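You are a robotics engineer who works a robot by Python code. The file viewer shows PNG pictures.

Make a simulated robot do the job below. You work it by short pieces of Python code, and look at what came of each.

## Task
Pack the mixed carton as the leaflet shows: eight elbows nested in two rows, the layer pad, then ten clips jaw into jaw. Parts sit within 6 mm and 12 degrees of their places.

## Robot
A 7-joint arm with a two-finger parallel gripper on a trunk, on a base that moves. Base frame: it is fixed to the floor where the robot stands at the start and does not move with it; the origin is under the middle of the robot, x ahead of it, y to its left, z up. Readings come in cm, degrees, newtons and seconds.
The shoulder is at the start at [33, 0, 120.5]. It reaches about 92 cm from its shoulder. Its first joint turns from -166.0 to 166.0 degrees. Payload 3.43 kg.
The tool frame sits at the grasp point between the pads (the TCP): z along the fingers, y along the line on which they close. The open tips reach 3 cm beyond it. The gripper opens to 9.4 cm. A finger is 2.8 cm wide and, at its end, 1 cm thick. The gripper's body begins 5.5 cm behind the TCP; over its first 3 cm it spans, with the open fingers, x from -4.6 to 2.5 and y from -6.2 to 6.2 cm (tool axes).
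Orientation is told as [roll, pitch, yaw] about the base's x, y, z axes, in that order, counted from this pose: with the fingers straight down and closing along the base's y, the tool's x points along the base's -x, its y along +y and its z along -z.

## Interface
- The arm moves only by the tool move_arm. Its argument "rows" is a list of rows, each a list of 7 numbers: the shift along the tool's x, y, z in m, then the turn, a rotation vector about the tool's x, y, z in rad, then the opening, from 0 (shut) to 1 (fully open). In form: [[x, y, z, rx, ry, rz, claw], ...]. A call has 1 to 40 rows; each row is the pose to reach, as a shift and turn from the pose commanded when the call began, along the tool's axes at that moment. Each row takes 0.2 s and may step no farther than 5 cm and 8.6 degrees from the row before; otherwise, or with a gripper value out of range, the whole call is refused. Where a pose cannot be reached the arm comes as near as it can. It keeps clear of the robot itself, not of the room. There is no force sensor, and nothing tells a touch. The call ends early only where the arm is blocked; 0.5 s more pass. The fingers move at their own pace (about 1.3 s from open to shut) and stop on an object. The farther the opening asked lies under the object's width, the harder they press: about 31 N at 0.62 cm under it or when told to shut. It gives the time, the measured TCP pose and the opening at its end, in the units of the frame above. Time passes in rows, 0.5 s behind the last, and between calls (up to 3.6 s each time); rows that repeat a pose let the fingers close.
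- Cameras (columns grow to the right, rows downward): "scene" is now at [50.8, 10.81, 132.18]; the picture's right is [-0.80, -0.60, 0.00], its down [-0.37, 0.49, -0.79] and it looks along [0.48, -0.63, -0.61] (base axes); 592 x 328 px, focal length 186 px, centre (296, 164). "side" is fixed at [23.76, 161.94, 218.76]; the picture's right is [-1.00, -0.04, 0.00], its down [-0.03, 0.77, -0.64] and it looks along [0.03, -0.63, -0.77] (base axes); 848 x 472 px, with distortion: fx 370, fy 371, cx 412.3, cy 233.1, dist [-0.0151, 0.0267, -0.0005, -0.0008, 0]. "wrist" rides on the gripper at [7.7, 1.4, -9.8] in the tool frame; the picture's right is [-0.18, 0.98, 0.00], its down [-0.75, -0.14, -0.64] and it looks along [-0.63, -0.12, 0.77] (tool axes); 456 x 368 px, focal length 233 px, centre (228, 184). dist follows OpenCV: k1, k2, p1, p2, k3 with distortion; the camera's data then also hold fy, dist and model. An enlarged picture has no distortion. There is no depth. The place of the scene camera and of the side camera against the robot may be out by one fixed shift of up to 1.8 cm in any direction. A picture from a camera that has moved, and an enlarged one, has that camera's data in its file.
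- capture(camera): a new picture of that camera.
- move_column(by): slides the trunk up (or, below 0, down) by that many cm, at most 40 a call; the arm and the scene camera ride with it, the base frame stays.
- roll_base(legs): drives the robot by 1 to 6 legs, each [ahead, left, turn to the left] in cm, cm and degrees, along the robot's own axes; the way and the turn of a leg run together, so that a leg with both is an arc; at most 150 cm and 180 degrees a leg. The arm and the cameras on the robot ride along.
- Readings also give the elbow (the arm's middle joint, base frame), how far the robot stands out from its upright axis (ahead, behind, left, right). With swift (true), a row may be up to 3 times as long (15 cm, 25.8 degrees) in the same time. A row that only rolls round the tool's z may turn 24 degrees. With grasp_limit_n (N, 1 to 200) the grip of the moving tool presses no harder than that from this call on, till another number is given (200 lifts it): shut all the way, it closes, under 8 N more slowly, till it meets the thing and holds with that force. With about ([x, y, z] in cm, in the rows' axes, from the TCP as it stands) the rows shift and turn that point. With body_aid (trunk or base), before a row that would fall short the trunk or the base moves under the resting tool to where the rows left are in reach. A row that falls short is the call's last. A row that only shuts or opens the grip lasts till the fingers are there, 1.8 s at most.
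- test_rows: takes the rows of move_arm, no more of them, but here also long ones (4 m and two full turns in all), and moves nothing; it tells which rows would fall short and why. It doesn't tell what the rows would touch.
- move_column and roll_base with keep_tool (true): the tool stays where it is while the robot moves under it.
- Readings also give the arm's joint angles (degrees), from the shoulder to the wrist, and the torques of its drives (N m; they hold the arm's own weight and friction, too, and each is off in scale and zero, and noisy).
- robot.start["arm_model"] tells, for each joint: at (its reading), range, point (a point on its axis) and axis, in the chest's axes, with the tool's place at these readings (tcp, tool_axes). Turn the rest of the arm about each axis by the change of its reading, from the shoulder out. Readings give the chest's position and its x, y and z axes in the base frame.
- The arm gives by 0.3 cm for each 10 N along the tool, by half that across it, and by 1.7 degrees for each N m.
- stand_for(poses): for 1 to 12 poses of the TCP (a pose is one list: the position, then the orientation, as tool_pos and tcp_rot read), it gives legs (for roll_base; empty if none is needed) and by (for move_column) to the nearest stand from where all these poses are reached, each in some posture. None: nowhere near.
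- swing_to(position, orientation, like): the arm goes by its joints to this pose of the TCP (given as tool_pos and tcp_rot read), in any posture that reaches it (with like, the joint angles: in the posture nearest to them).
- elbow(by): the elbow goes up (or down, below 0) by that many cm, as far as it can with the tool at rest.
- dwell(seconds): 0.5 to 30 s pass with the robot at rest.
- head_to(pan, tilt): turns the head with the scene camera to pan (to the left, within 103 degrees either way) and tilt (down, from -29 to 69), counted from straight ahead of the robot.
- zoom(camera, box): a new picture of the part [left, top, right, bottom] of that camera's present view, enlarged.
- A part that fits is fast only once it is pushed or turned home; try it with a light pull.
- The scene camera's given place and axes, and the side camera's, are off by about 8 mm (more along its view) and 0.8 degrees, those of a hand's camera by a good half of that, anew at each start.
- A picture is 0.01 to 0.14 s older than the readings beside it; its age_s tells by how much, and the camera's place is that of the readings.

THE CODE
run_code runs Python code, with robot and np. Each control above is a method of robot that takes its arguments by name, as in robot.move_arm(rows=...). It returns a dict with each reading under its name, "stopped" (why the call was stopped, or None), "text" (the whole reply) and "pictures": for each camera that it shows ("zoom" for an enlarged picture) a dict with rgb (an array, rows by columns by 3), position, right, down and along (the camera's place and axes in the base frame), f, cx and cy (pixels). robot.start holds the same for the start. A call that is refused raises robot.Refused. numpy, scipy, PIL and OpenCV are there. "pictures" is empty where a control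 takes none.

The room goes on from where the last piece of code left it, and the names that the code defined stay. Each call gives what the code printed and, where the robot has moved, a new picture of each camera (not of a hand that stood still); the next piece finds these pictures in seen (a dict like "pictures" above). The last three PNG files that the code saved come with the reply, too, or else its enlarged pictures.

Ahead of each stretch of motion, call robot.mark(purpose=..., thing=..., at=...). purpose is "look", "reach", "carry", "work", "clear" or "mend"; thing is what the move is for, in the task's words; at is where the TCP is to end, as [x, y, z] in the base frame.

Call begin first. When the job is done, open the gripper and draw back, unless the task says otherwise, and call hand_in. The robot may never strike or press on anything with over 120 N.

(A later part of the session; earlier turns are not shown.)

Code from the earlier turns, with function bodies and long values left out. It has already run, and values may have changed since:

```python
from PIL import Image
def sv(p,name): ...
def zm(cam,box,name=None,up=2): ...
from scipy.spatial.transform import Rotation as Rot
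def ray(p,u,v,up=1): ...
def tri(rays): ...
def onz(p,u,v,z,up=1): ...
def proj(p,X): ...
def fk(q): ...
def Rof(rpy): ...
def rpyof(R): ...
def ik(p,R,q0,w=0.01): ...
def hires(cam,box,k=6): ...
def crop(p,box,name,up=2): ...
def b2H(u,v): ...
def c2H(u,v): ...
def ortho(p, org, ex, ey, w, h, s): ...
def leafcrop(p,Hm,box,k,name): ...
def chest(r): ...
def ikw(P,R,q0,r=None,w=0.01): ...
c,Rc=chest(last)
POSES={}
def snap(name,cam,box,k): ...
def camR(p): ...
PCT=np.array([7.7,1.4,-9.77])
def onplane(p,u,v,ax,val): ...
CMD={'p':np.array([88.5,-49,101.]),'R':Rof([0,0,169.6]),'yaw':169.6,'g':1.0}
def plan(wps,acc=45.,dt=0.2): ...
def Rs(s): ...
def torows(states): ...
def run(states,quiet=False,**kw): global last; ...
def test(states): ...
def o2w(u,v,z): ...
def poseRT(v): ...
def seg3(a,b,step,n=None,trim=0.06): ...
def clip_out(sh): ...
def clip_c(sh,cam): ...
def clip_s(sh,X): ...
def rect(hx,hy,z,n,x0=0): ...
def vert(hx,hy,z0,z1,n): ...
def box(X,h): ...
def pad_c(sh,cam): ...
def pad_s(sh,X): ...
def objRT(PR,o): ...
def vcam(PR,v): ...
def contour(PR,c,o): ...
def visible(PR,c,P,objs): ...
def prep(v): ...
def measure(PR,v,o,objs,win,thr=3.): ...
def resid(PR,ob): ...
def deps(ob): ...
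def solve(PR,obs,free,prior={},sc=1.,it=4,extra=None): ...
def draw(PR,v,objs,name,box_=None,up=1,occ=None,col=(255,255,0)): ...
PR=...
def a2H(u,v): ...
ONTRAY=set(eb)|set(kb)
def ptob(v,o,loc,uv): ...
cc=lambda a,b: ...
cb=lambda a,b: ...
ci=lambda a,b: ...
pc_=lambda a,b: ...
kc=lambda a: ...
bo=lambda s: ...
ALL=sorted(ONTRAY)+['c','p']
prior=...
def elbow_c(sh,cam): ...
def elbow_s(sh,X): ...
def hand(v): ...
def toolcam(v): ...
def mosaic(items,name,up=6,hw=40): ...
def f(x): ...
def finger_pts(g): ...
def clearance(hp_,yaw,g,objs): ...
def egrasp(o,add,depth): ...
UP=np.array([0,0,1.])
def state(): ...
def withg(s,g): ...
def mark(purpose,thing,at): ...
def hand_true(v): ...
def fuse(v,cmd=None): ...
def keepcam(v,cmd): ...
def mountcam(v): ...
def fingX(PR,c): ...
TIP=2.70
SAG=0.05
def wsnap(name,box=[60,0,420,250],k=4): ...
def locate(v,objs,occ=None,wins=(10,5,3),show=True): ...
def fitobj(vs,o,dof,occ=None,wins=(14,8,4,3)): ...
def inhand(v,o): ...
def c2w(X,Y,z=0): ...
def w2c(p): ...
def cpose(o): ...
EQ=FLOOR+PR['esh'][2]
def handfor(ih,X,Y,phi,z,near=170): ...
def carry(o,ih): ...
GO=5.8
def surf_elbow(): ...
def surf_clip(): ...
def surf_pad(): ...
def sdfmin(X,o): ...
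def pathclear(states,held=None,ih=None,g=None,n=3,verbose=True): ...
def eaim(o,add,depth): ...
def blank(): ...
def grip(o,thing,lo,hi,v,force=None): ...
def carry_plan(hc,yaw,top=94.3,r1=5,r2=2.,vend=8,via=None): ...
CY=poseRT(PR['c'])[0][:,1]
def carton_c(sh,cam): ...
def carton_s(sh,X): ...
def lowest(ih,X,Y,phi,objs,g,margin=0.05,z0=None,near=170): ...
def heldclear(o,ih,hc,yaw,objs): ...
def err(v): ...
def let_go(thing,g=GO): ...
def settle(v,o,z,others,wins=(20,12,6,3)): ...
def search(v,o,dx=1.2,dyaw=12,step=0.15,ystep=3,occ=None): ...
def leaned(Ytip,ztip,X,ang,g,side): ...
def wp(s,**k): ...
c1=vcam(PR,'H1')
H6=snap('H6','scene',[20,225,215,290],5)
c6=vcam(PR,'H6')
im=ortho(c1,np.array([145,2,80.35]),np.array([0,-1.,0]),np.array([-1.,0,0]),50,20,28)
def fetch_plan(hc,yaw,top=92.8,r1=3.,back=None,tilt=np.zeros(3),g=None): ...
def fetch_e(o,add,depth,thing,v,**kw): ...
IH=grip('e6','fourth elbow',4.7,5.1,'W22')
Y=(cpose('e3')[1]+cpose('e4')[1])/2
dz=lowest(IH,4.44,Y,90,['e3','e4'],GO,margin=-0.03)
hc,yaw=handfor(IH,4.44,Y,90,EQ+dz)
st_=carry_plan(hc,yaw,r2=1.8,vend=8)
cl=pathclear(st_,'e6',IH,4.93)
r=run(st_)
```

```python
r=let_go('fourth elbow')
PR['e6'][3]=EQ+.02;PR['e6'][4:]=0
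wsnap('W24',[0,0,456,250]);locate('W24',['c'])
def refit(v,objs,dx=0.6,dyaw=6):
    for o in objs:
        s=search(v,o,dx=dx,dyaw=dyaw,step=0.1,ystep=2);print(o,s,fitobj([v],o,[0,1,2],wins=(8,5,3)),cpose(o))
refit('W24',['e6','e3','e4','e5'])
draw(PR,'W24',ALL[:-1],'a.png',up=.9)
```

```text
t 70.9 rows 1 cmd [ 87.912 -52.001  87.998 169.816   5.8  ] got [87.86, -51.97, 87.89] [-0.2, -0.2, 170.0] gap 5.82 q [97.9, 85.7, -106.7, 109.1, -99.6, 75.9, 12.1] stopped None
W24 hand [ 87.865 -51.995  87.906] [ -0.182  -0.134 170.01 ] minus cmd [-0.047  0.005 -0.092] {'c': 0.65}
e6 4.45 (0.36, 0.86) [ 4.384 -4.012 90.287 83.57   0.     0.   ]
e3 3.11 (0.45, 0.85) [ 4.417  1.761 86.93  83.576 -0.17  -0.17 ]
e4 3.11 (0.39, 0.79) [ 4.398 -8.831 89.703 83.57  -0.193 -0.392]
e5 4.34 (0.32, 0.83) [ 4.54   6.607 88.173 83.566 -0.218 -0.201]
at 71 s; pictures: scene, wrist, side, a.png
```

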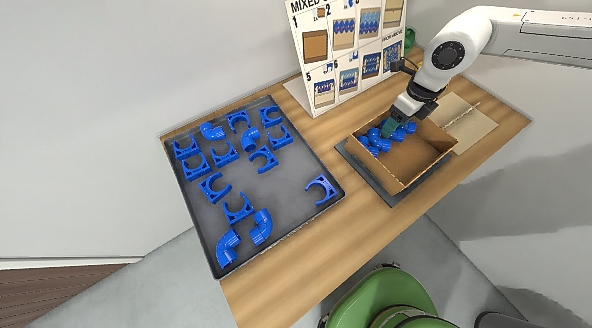

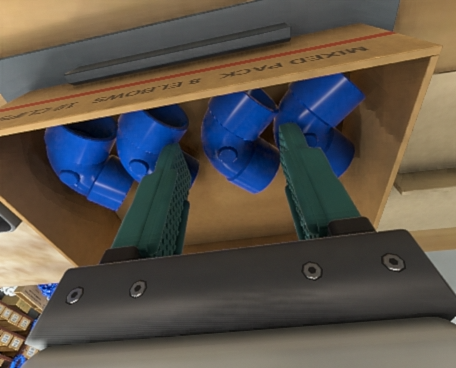

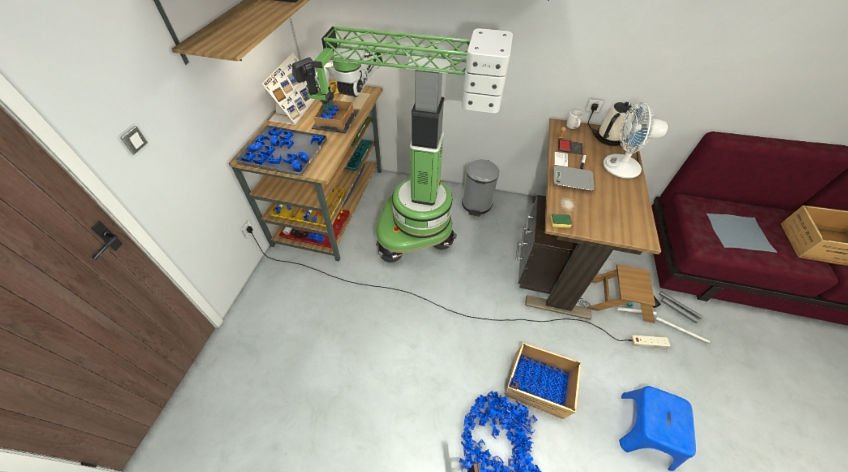

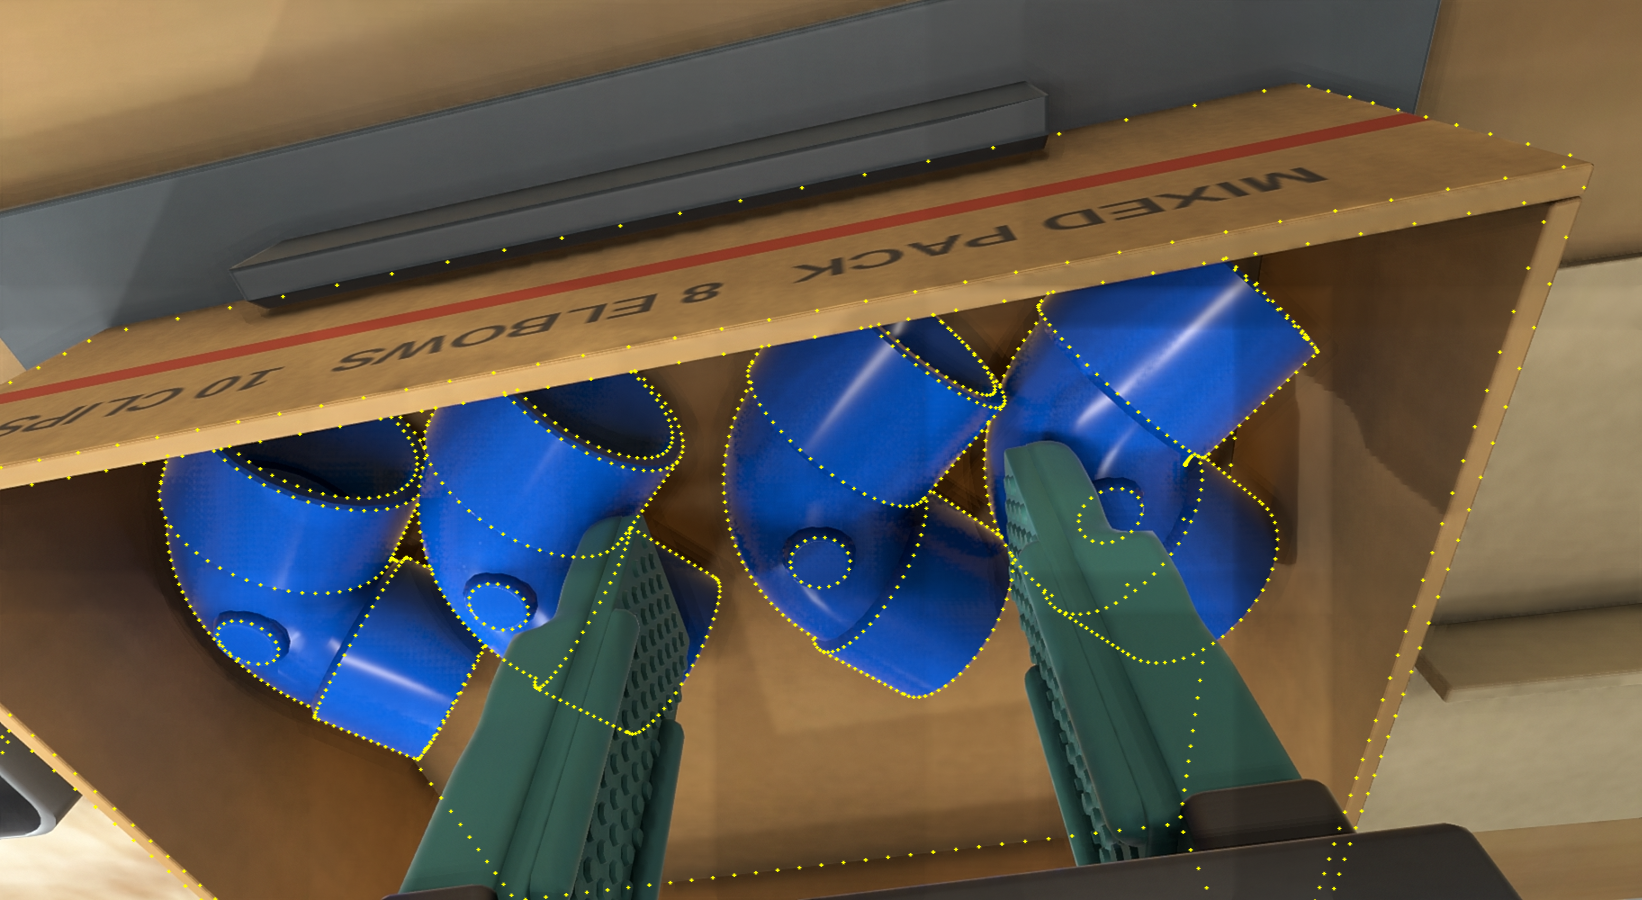

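```python
O=cpose('e6')
def touchY(o,ztip,X,ang,g,side,Y0,dirn):
    for Y in Y0+dirn*np.arange(0,3,0.01):
        s=leaned(Y,ztip,X,ang,g,side);F=finger_pts(g)@Rs(s).T+s[:3]-SAG*UP
        if sdfmin(F,o)<0: return Y
zt=EQ+0.02+1.5
Yt=touchY('e6',zt,4.40,9,GO,-1,-5.2,1);print(Yt)
s0=leaned(Yt-0.55,zt+0.2,4.40,7,GO,-1);s1=leaned(Yt-0.2,zt,4.40,9,GO,-1);s2=leaned(Yt+0.46,zt,4.40,9,GO,-1)
st_=plan([wp(s0,v=4,r=0.15),wp(s1,v=2,r=0.1),wp(s2,v=1.6)],dt=0.15);print(len(st_));pathclear(st_)
mark('work','fourth elbow',s2[:3])
r=run(st_);print(r['joint torques'])
PR['e6'][:2]+=0.45*CY[:2]
wsnap('W25',[0,0,456,250]);locate('W25',['c'])
refit('W25',['e6','e3','e4','e5'],dx=0.5,dyaw=4);print(fitobj(['W25'],'e6',range(6),wins=(5,3)),cpose('e6'))
draw(PR,'W25',ALL[:-1],'a.png',up=.9)
```

```text
-4.32
6
clear {'f:e6': (-0.12, 5), 'f:e4': (0.05, 0), 'f:e3': (0.13, 0), 'f:e5': (2.48, 5), 'f:c': (3.15, 0)}
t 72.4 rows 6 cmd [ 88.018 -51.097  88.24  169.68    5.8  ] got [87.94, -51.11, 88.24] [-8.9, 0.1, 169.8] gap 5.8 q [99.9, 83.3, -105.7, 106.2, -92.1, 75.8, 5.9] stopped None
[0.1, 17.61, 9.29, 1.72, 0.79, -0.35, 0.2]
W25 hand [ 87.983 -51.072  88.235] [ -8.988   0.038 169.711] minus cmd [-0.035  0.025 -0.005] {'c': 0.35}
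e6 3.86 (0.46, 0.85) [ 4.374 -3.705 89.839 83.57   0.     0.   ]
e3 3.74 (0.37, 0.92) [ 4.409  1.745 86.932 83.576 -0.17  -0.17 ]
e4 3.63 (0.55, 0.73) [ 4.416 -8.834 89.728 83.57  -0.193 -0.392]
e5 3.51 (0.34, 0.89) [ 4.52   6.604 88.15  83.566 -0.218 -0.201]
(0.41, 0.9) [ 4.361 -3.7   89.693 83.543 -0.095 -0.269]
at 72 s; pictures: scene, wrist, side, a.png
```

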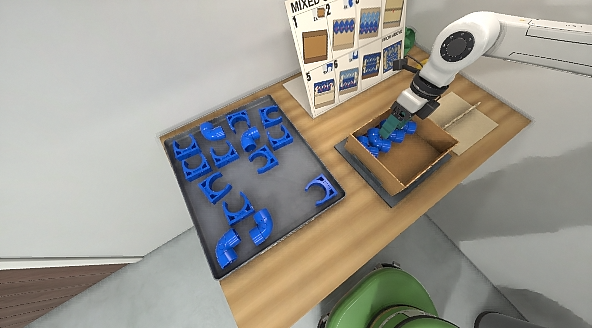

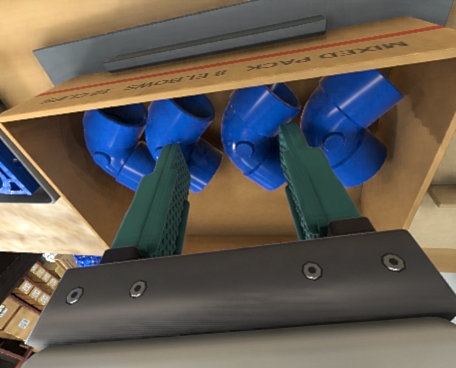

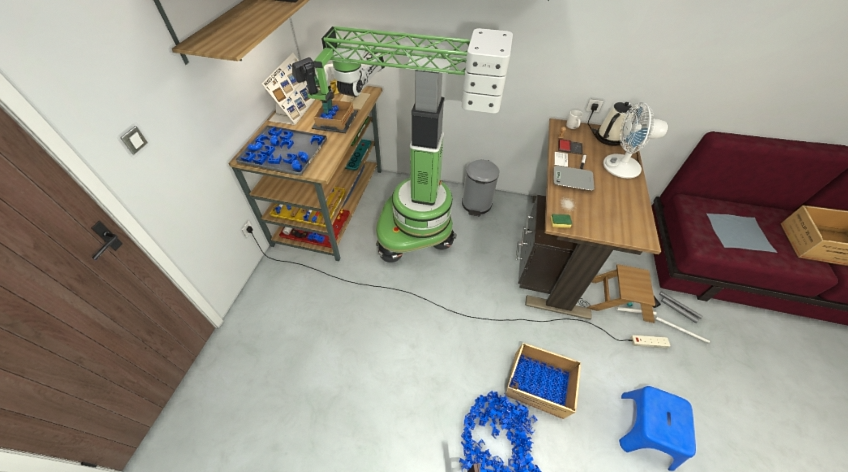

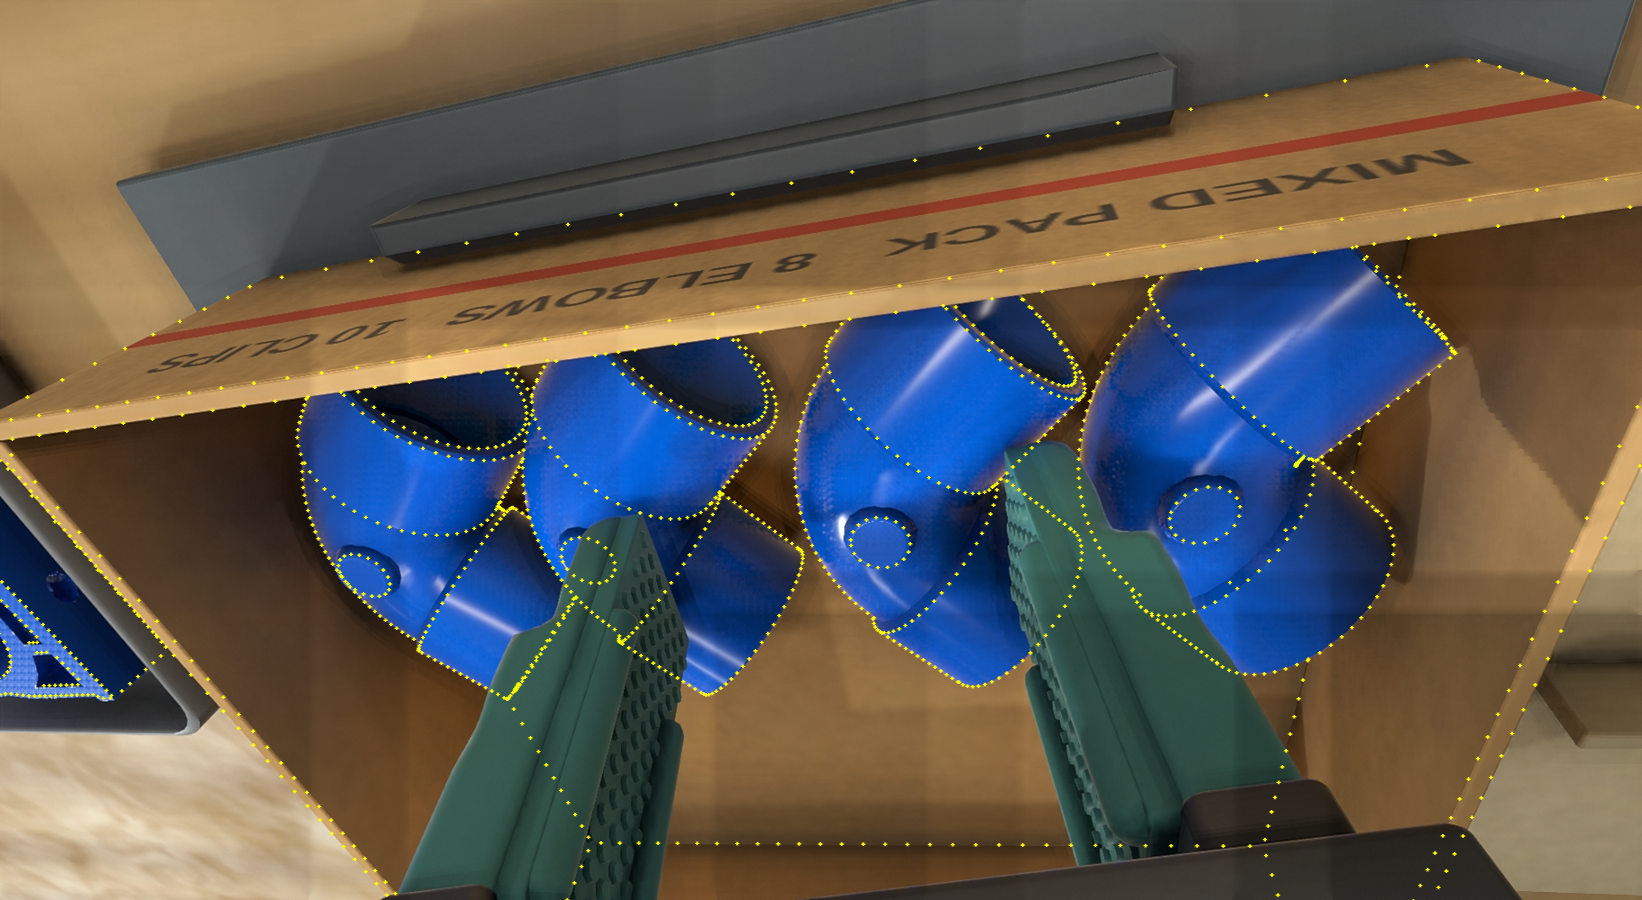

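```python
def split(R,near):
    z=R[:,2];ax=np.cross([0,0,-1.],z);s=np.linalg.norm(ax);tilt=np.degrees(ax/(s+1e-12)*np.arcsin(s))
    R0=Rot.from_rotvec(-np.radians(tilt)).as_matrix()@R;yaw=rpyof(R0)[2]
    return (yaw-near+180)%360-180+near,tilt
def statefor(ih,X,Y,phi,z,near,g=0,extra=None):
    Rp=Rot.from_euler('z',PR['c'][2]+phi,degrees=True).as_matrix()
    if extra is not None: Rp=Rot.from_rotvec(np.radians(extra)).as_matrix()@Rp
    R=Rp@ih[0].T;yaw,tilt=split(R,near)
    return np.r_[c2w(X,Y,z)-R@ih[1]+SAG*UP,yaw,g,tilt]
R,t=objRT(PR,'e8');yaw=PR['e8'][2]+90;d=Rof([0,0,yaw])[:,0];tilt=-7*np.cross(UP,d)
s=np.r_[0,0,0,yaw,GO,tilt];Rh_=Rs(s);hc=t+R@[1.10,0,0]-Rh_@[0,0,TIP-0.85]+SAG*UP
wall=lambda P:(np.array([139.94,-3.57,0])-P)@np.array([0.978,-0.209,0])
print('camera to wall',wall(hc+Rh_@PCT),'upright',wall(hc+Rof([0,0,yaw])@PCT))
st_=fetch_plan(hc,yaw,back=-0.25*CY,top=93.5,tilt=tilt);test(st_);cl=pathclear(st_)
print(min(wall(s[:3]+Rs(s)@PCT) for s in st_))
assert min(x[0] for x in cl.values() if x[1]>0)>0.12
mark('reach','fifth elbow',hc)
r=run(st_);print(r['joint torques'],r['stands out'],(np.array(r['tool_pos'][:2])-[32.28,-14.14])@Rc[:2,0])
wsnap('W26',[60,0,420,250],k=3);locate('W26',['e8','k7','k9','e7','k6','k8']);print(inhand('W26','e8')[1]);draw(PR,'W26',ALL[:-2],'a.png')
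```

```text
camera to wall 4.887068237701094 upright 3.8921564586248136
19 every row is in reach
clear {'f:e6': (0.2, 0), 'f:e8': (0.26, 17), 'f:e4': (0.81, 0), 'f:e3': (0.91, 0), 'f:k7': (1.16, 18), 'f:k9': (1.34, 18)}
4.887068237701094
t 76.5 rows 19 cmd [126.176 -15.94   84.48  205.083   5.8  ] got [126.04, -15.89, 84.48] [0.0, 6.8, -155.1] gap 5.79 q [20.0, 78.7, -99.1, 59.6, -96.0, 69.8, 5.7] stopped None
[0.7, 23.99, 9.13, 0.86, 0.58, -0.46, 0.22] [101.1, 45.0, 33.6, 33.7] 92.428048
W26 hand [126.164 -15.848  84.413] [   0.028    6.876 -155.122] minus cmd [-0.012  0.092 -0.067] {'e8': 0.57, 'k7': 0.27, 'k9': 0.35, 'k6': 0.26, 'k8': 0.37}
[-0.017  1.187  1.831]
at 77 s; pictures: scene, wrist, side, a.png
```

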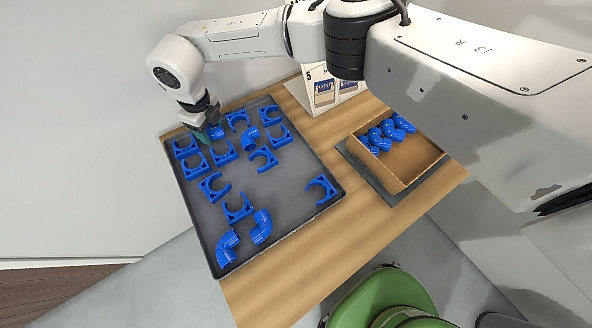

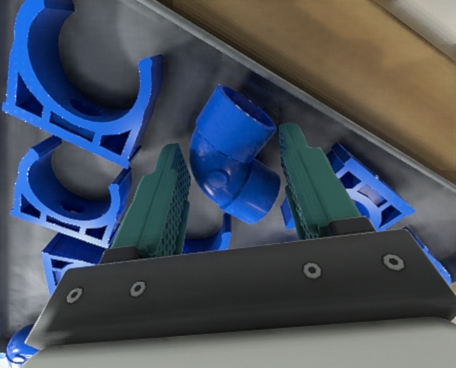

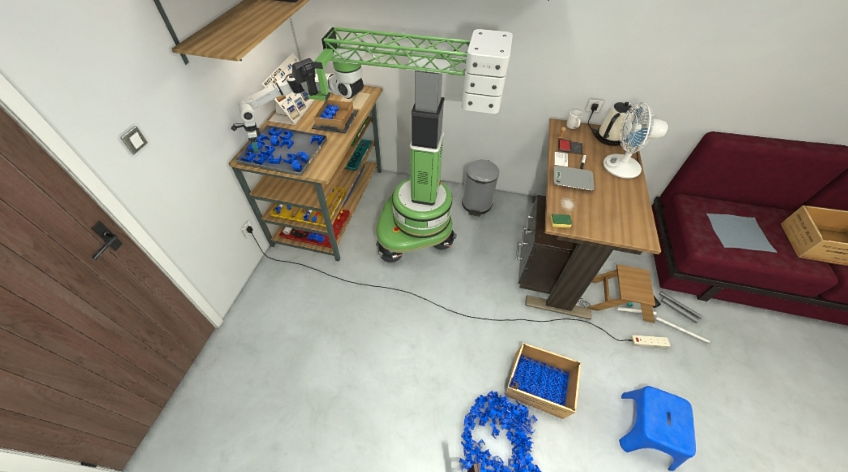

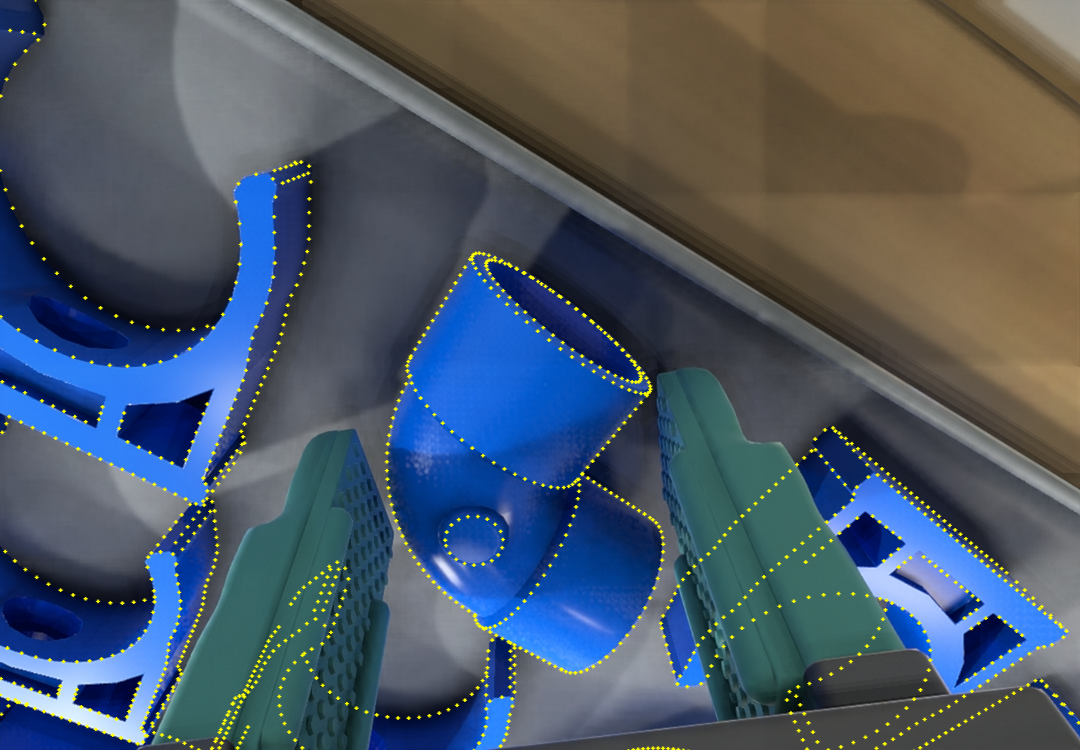

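```python
IH=grip('e8','fifth elbow',4.7,5.1,'W27')
def carry_plan(s,top=94.3,r1=5,r2=2.,vend=8,**k):
    p0=CMD['p'].copy()
    return plan([dict(p=np.r_[p0[:2],top],v=16,r=r1),dict(p=np.r_[s[:2],top],yaw=s[3],tilt=s[5:8],v=24,r=r2),dict(p=s[:3],v=vend)],**k)
s=statefor(IH,-4.48,6.8,-90,EQ+0.05,350);print(s)
p0=CMD['p'].copy()
st_=plan([dict(p=np.r_[p0[:2]-[0.3,0],94.3],v=16,r=4.5),dict(p=np.r_[s[:2],94.3],yaw=s[3],tilt=s[5:8],v=24,r=1.5),dict(p=np.r_[s[:2],92.2],v=8)])
test(st_+[s]);cl=pathclear(st_+[s],'e8',IH,4.93);print(min(wall(x[:3]+Rs(x)@PCT) for x in st_))
assert min(v[0] for k,v in cl.items() if k!='h:c')>0.1
mark('carry','fifth elbow',s[:3])
r=run(st_);print(r['joint torques'])
wsnap('W28',[0,0,456,250]);carry('e8',IH);locate('W28',['c','e4','e3','e5','e6'])
print(fitobj(['W28'],'e8',range(6),wins=(10,6,3)),cpose('e8'),inhand('W28','e8')[1])
draw(PR,'W28',ALL[:-1],'a.png',up=.9)
```

```text
t 77.5 rows 1 cmd [126.176 -15.94   84.48  205.083   0.   ] got [126.08, -15.88, 84.47] [0.0, 6.8, -155.1] gap 4.91 q [19.9, 78.7, -99.1, 59.4, -96.0, 69.8, 5.6] stopped None
W27 hand [126.202 -15.846  84.398] [  -0.026    6.871 -155.117] minus cmd [ 0.026  0.094 -0.082] {'k6': 0.42, 'k7': 0.28, 'k9': 0.41, 'k8': 0.56}
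(0.55, 0.78)
in hand [-0.004  1.151  1.768] [-89.425   0.487   6.778]
[ 80.743 -42.572  85.417 349.129   0.      0.734   6.756   0.   ]
26 every row is in reach
clear {'h:c': (0.06, 25), 'f:c': (0.63, 25), 'f:k7': (1.52, 0), 'h:k7': (1.57, 1), 'f:k9': (1.62, 0), 'f:k8': (1.71, 0)}
4.912250323008217
t 83.0 rows 25 cmd [ 80.743 -42.572  92.2   349.129   0.   ] got [80.62, -42.57, 92.1] [-0.6, 6.6, -11.1] gap 4.92 q [100.4, 96.7, -109.3, 130.7, -94.6, 77.0, -150.1] stopped None
[1.12, 15.58, 8.04, 0.89, 0.64, -0.17, 0.12]
W28 hand [ 80.624 -42.536  92.162] [ -0.55    6.64  -11.105] minus cmd [-0.119  0.036 -0.038] {'c': 0.54, 'e4': 0.45, 'e3': 0.54, 'e5': 0.3, 'e6': 0.71}
(0.7, 0.76) [ -4.589   6.818 -90.23   90.397  -0.003  -0.027] [-0.01   1.154  1.764]
at 83 s; pictures: scene, wrist, side, a.png
```

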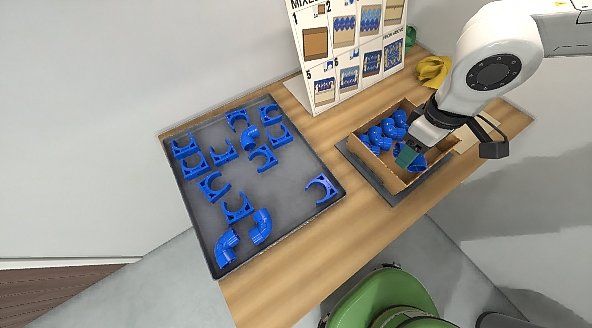

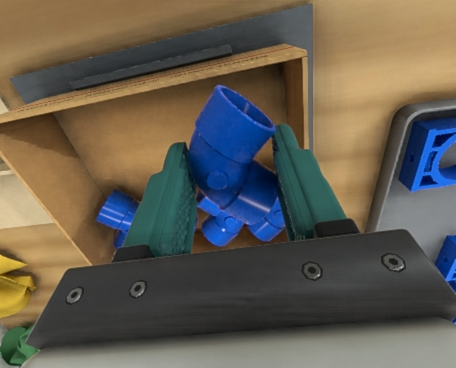

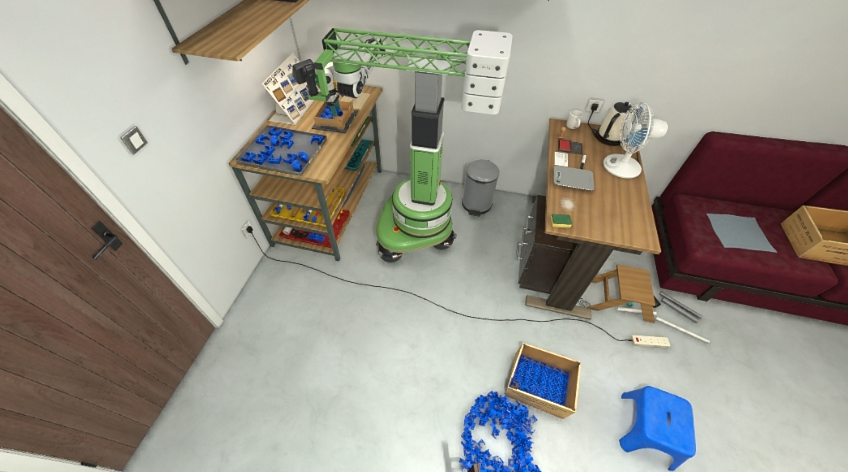

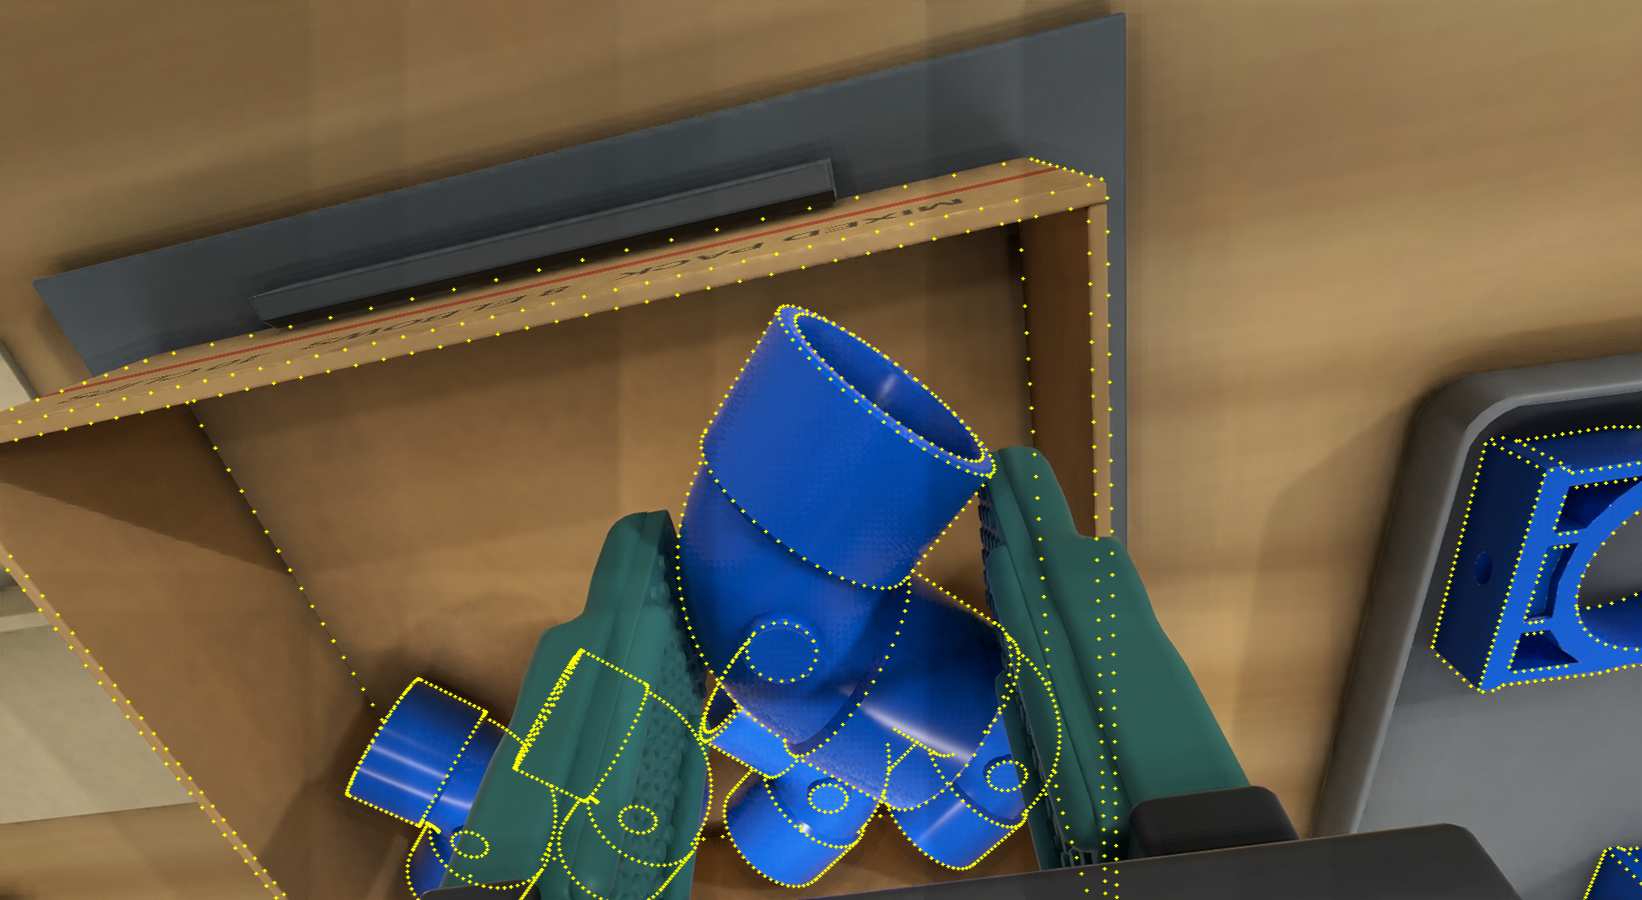

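```python
IH=inhand('W28','e8')
s=statefor(IH,-4.47,6.8,-90,EQ+0.05,350);s[:2]-=0.8*err('W28')[:2]
st_=plan([dict(p=np.r_[s[:2],91],yaw=s[3],tilt=s[5:8],v=8,r=0.6),dict(p=s[:3],v=8)])
mark('carry','fifth elbow',s[:3])
r=run(st_);print(r['joint torques']);carry('e8',IH)
assert abs(r['tool_pos'][2]-s[2])<0.3
r=let_go('fifth elbow')
settle('W29','e8',EQ+.02,['e4','e6'],wins=(12,6,3))
draw(PR,'W29',ALL[:-1],'a.png',up=.9)
```

```text
t 84.4 rows 6 cmd [ 80.837 -42.605  85.414 349.158   0.   ] got [80.81, -42.54, 85.55] [-0.5, 6.6, -10.7] gap 4.92 q [97.9, 90.7, -117.6, 126.5, -103.6, 73.6, -149.4] stopped None
[1.12, 16.14, 7.98, 2.01, 0.74, -0.13, 0.16]
t 85.4 rows 1 cmd [ 80.837 -42.605  85.414 349.158   5.8  ] got [80.82, -42.54, 85.54] [-0.5, 6.6, -10.7] gap 5.82 q [97.9, 90.7, -117.6, 126.5, -103.6, 73.6, -149.4] stopped None
W29 hand [ 80.793 -42.57   85.405] [ -0.525   6.633 -10.825] minus cmd [-0.044  0.036 -0.009] {'c': 0.46, 'e4': 1.23}
(0.42, 0.73) (0.35, 0.76) e8 [ -4.411   6.814 -89.911  83.557  -0.048  -0.151]
at 85 s; pictures: scene, wrist, side, a.png
```

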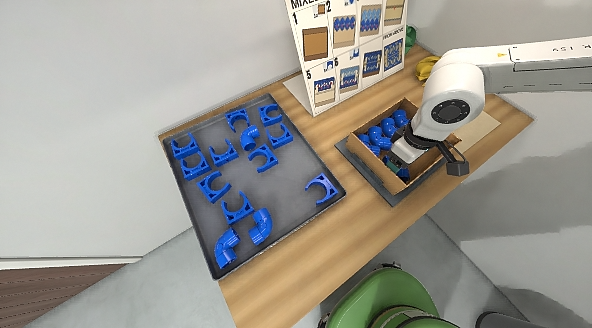

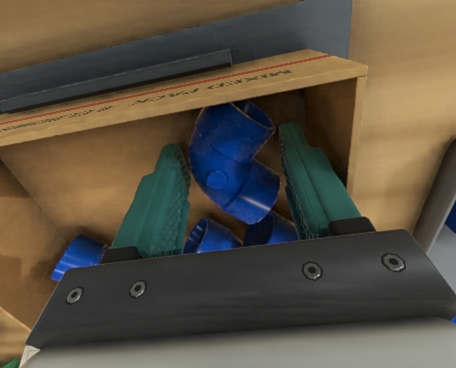

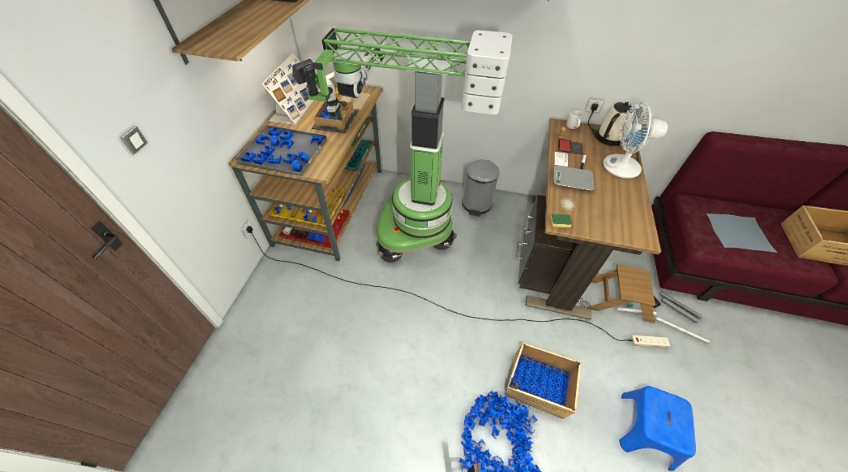

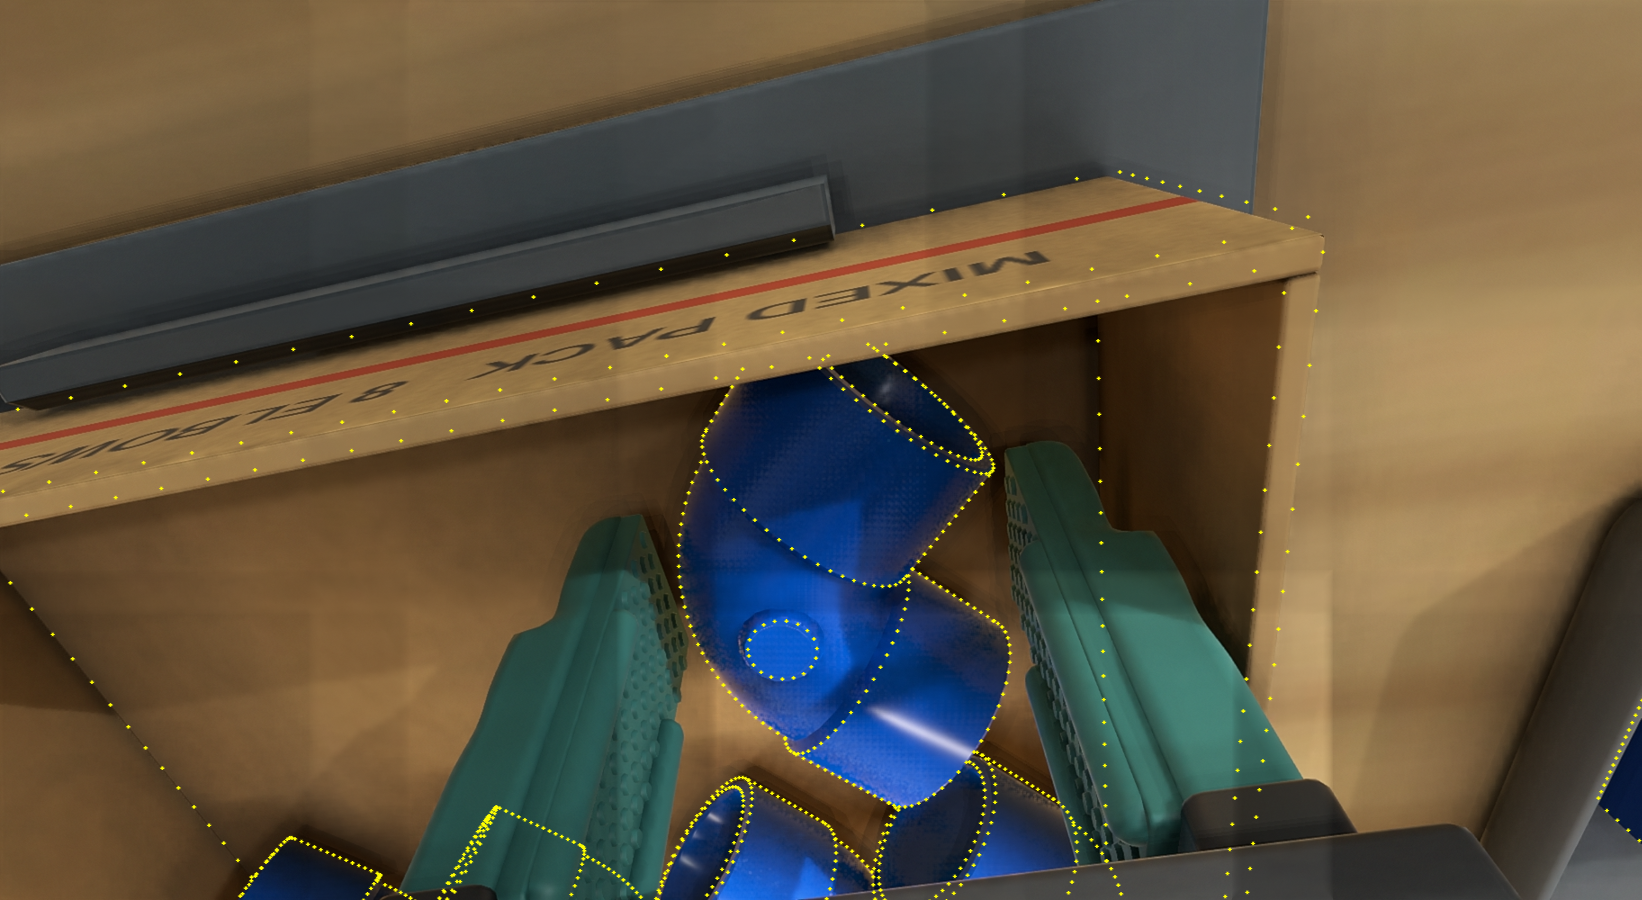

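```python
print(PR['nW29'])
locate('W29',['c','e5','e3','e6','e4','k1'],wins=(24,16,10,5,3))
print(PR['nW29']);print(fitobj(['W29'],'e8',range(6),wins=(10,5,3)),cpose('e8'))
draw(PR,'W29',ALL[:-1],'a.png',up=.9)
H7=snap('H7','scene',[330,85,470,210],6);PR['nH7']=np.zeros(6);prior['nH7']=prior['nH1']
draw(PR,'H7',['c','e3','e4','e5','e6','e8'],'b.png',up=2)
```

```text
[-0.018 -0.048 -0.009  0.037 -0.019  0.032]
W29 hand [ 80.712 -42.555  85.406] [ -0.549   6.653 -10.764] minus cmd [-0.125  0.05  -0.007] {'c': 0.58, 'e5': 0.36, 'e3': 0.59, 'e4': 0.57, 'k1': 2.59}
[-0.036 -0.112 -0.054  0.051 -0.007 -0.036]
(0.35, 0.79) [ -4.495   6.812 -89.857  83.557  -0.096  -0.219]
at 85 s; pictures: a.png, b.png
```

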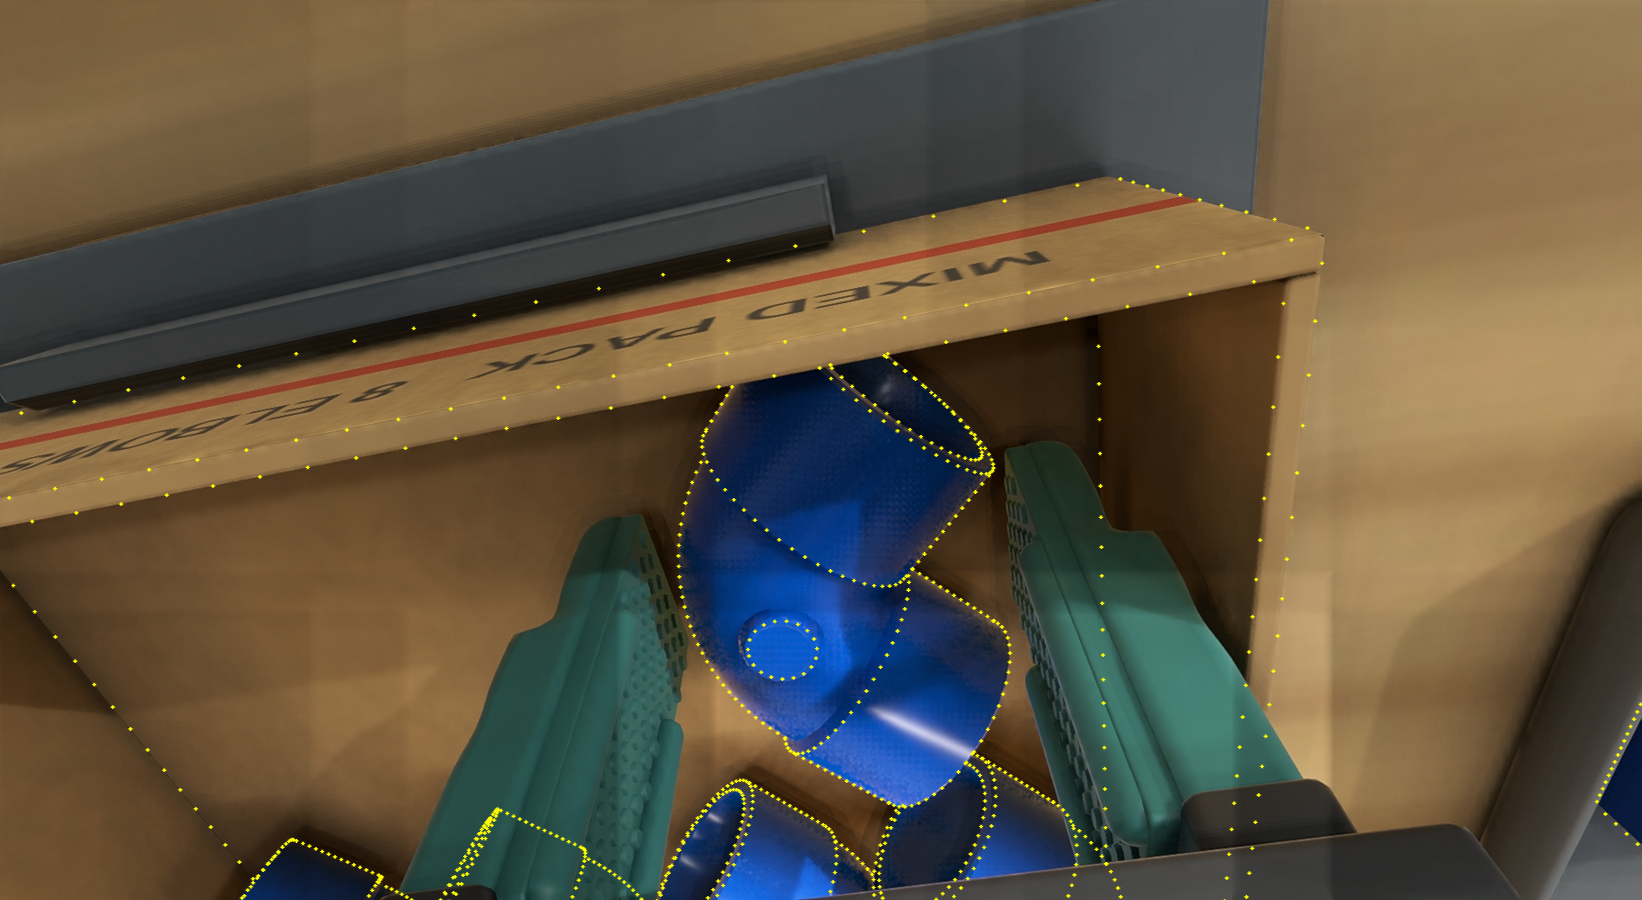

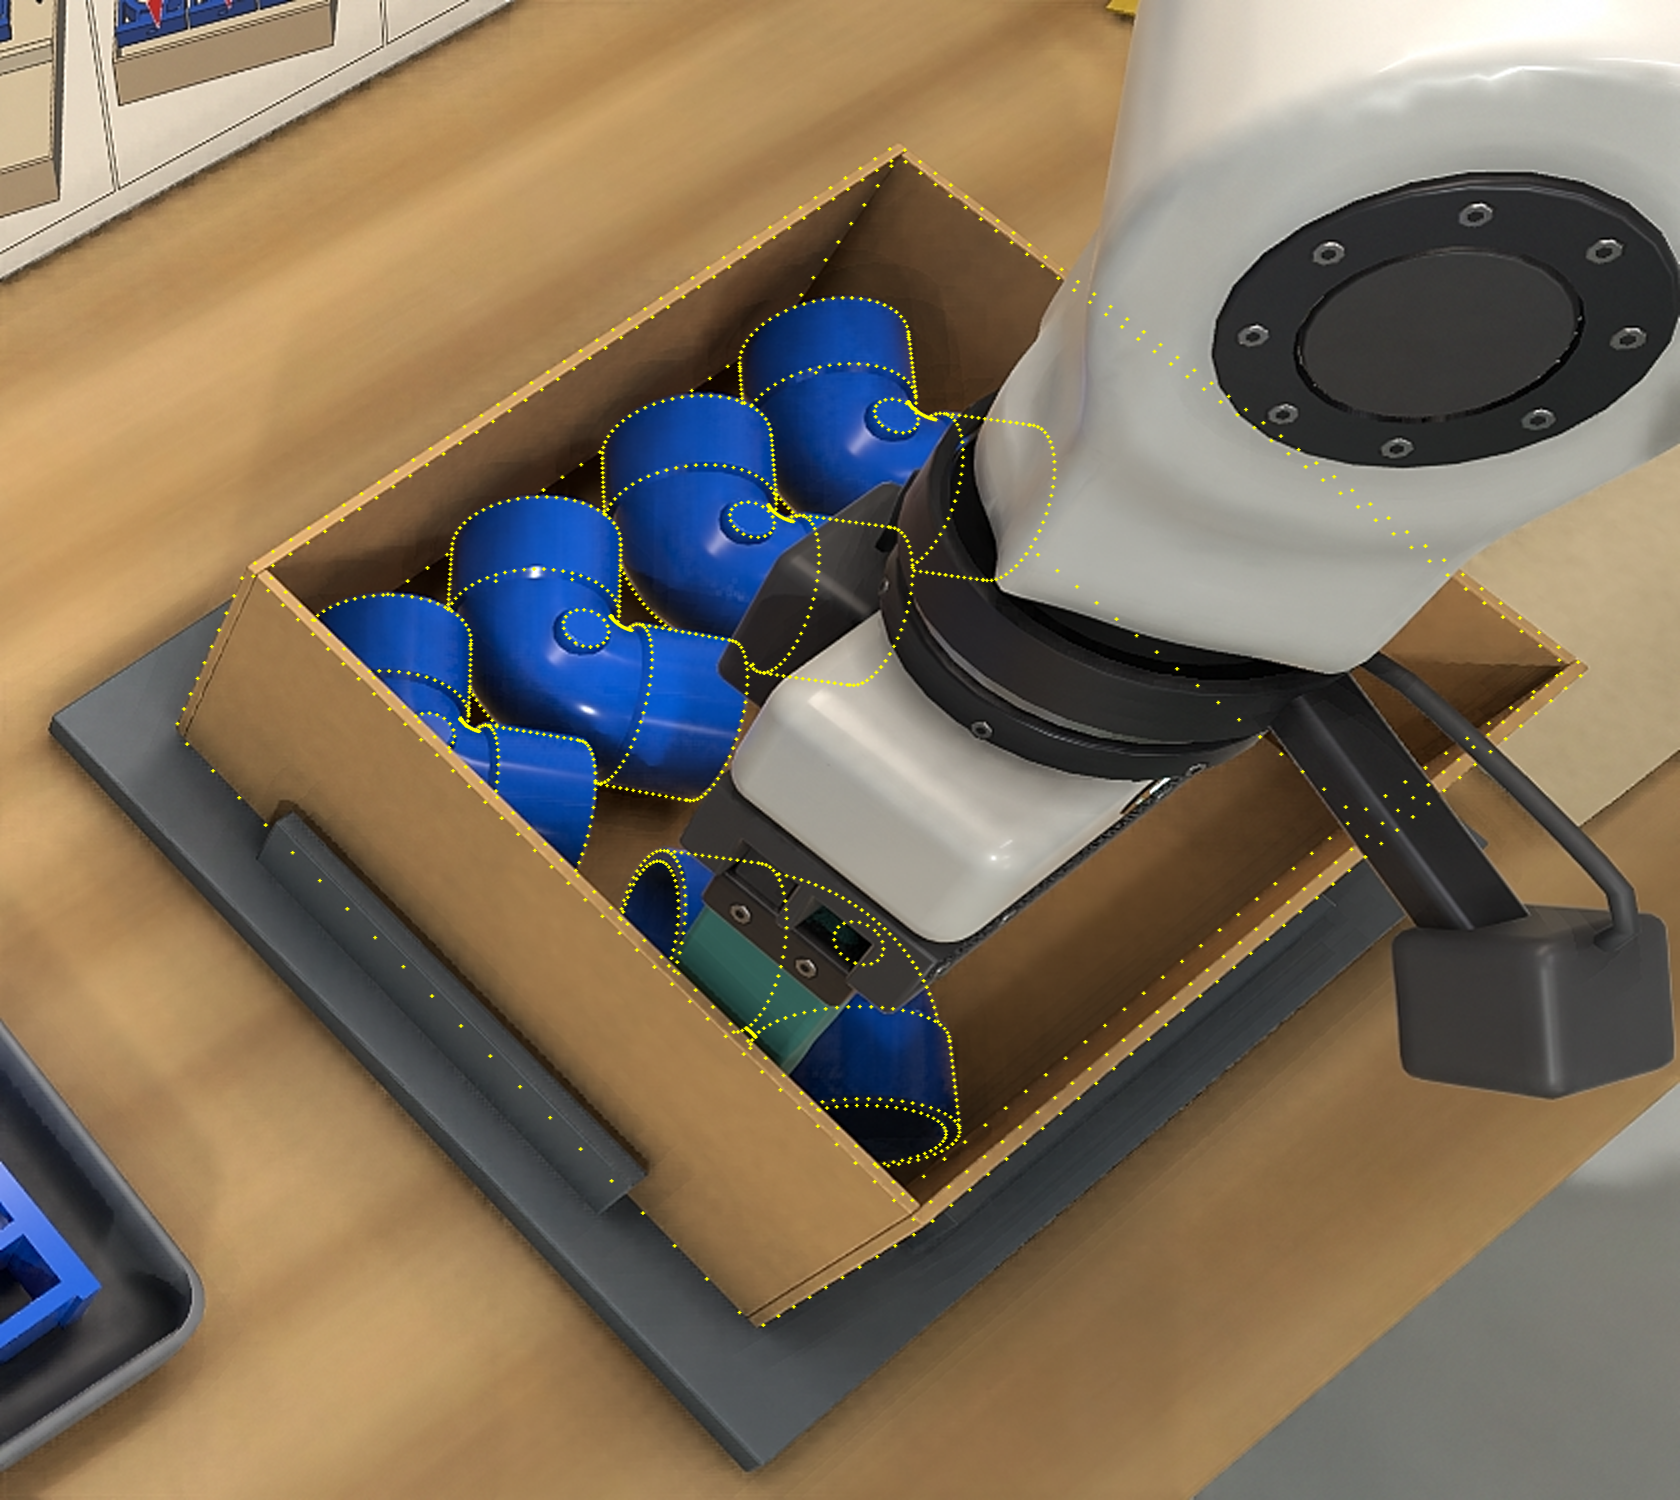

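```python
def locate(v,objs,occ=None,wins=(20,12,6,3),show=True):
    k=POSES[v]['f']/932.8
    for win in wins:
        obs=[m for m in (measure(PR,v,o,occ or ALL,max(3,round(win*k))) for o in objs) if m and len(m['idx'])]
        solve(PR,obs,{'n'+v:range(6)},prior,sc=win/4,it=2)
    R,t=hand_true(v)
    if show: print(v,'hand',t,rpyof(R),'minus cmd',t-POSES[v]['cmd'][0],{m['o']:round(float(np.median(np.abs(resid(PR,m)/m['w']))),2) for m in obs})
t=fetch_e('e1',270,0.6,'sixth elbow','W30',top=93.)
```

```text
18 every row is in reach
clear {'f:e8': (0.18, 0), 'f:c': (0.22, 0), 'f:e1': (0.32, 16), 'f:e2': (1.33, 17), 'f:k3': (1.71, 15), 'f:k2': (1.78, 17)}
t 90.0 rows 18 cmd [ 97.449   0.216  84.744 308.175   5.8  ] got [97.36, 0.23, 84.72] [-0.1, -0.1, -51.9] gap 5.82 q [15.4, 74.7, -102.1, 110.0, -108.6, 84.4, -41.9] stopped None
[0.64, 17.02, 9.81, 2.7, 0.85, -0.14, 0.14] [76.5, 45.0, 34.8, 33.7]
W30 hand [97.427  0.224 84.75 ] [ -0.103  -0.08  -51.789] minus cmd [-0.022  0.008  0.006] {'k3': 1.98, 'e2': 0.35, 'k2': 0.28, 'e1': 0.46}
part in hand frame [-0.016 -1.084  2.158]
at 90 s; pictures: scene, wrist, side, a.png
```

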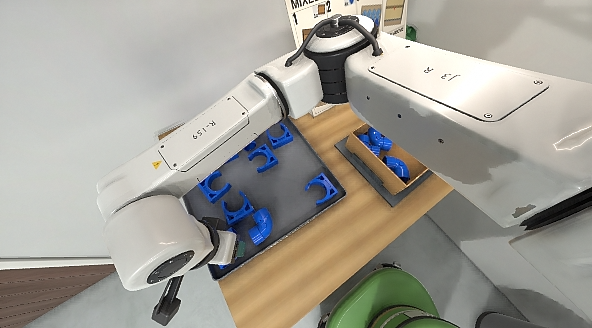

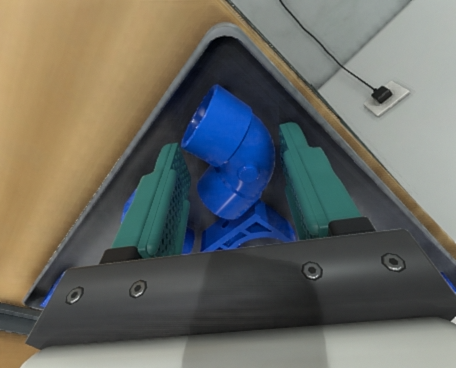

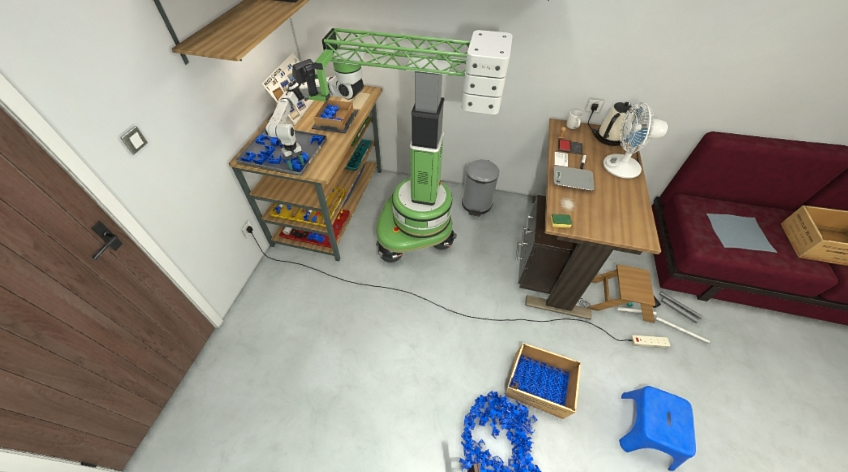

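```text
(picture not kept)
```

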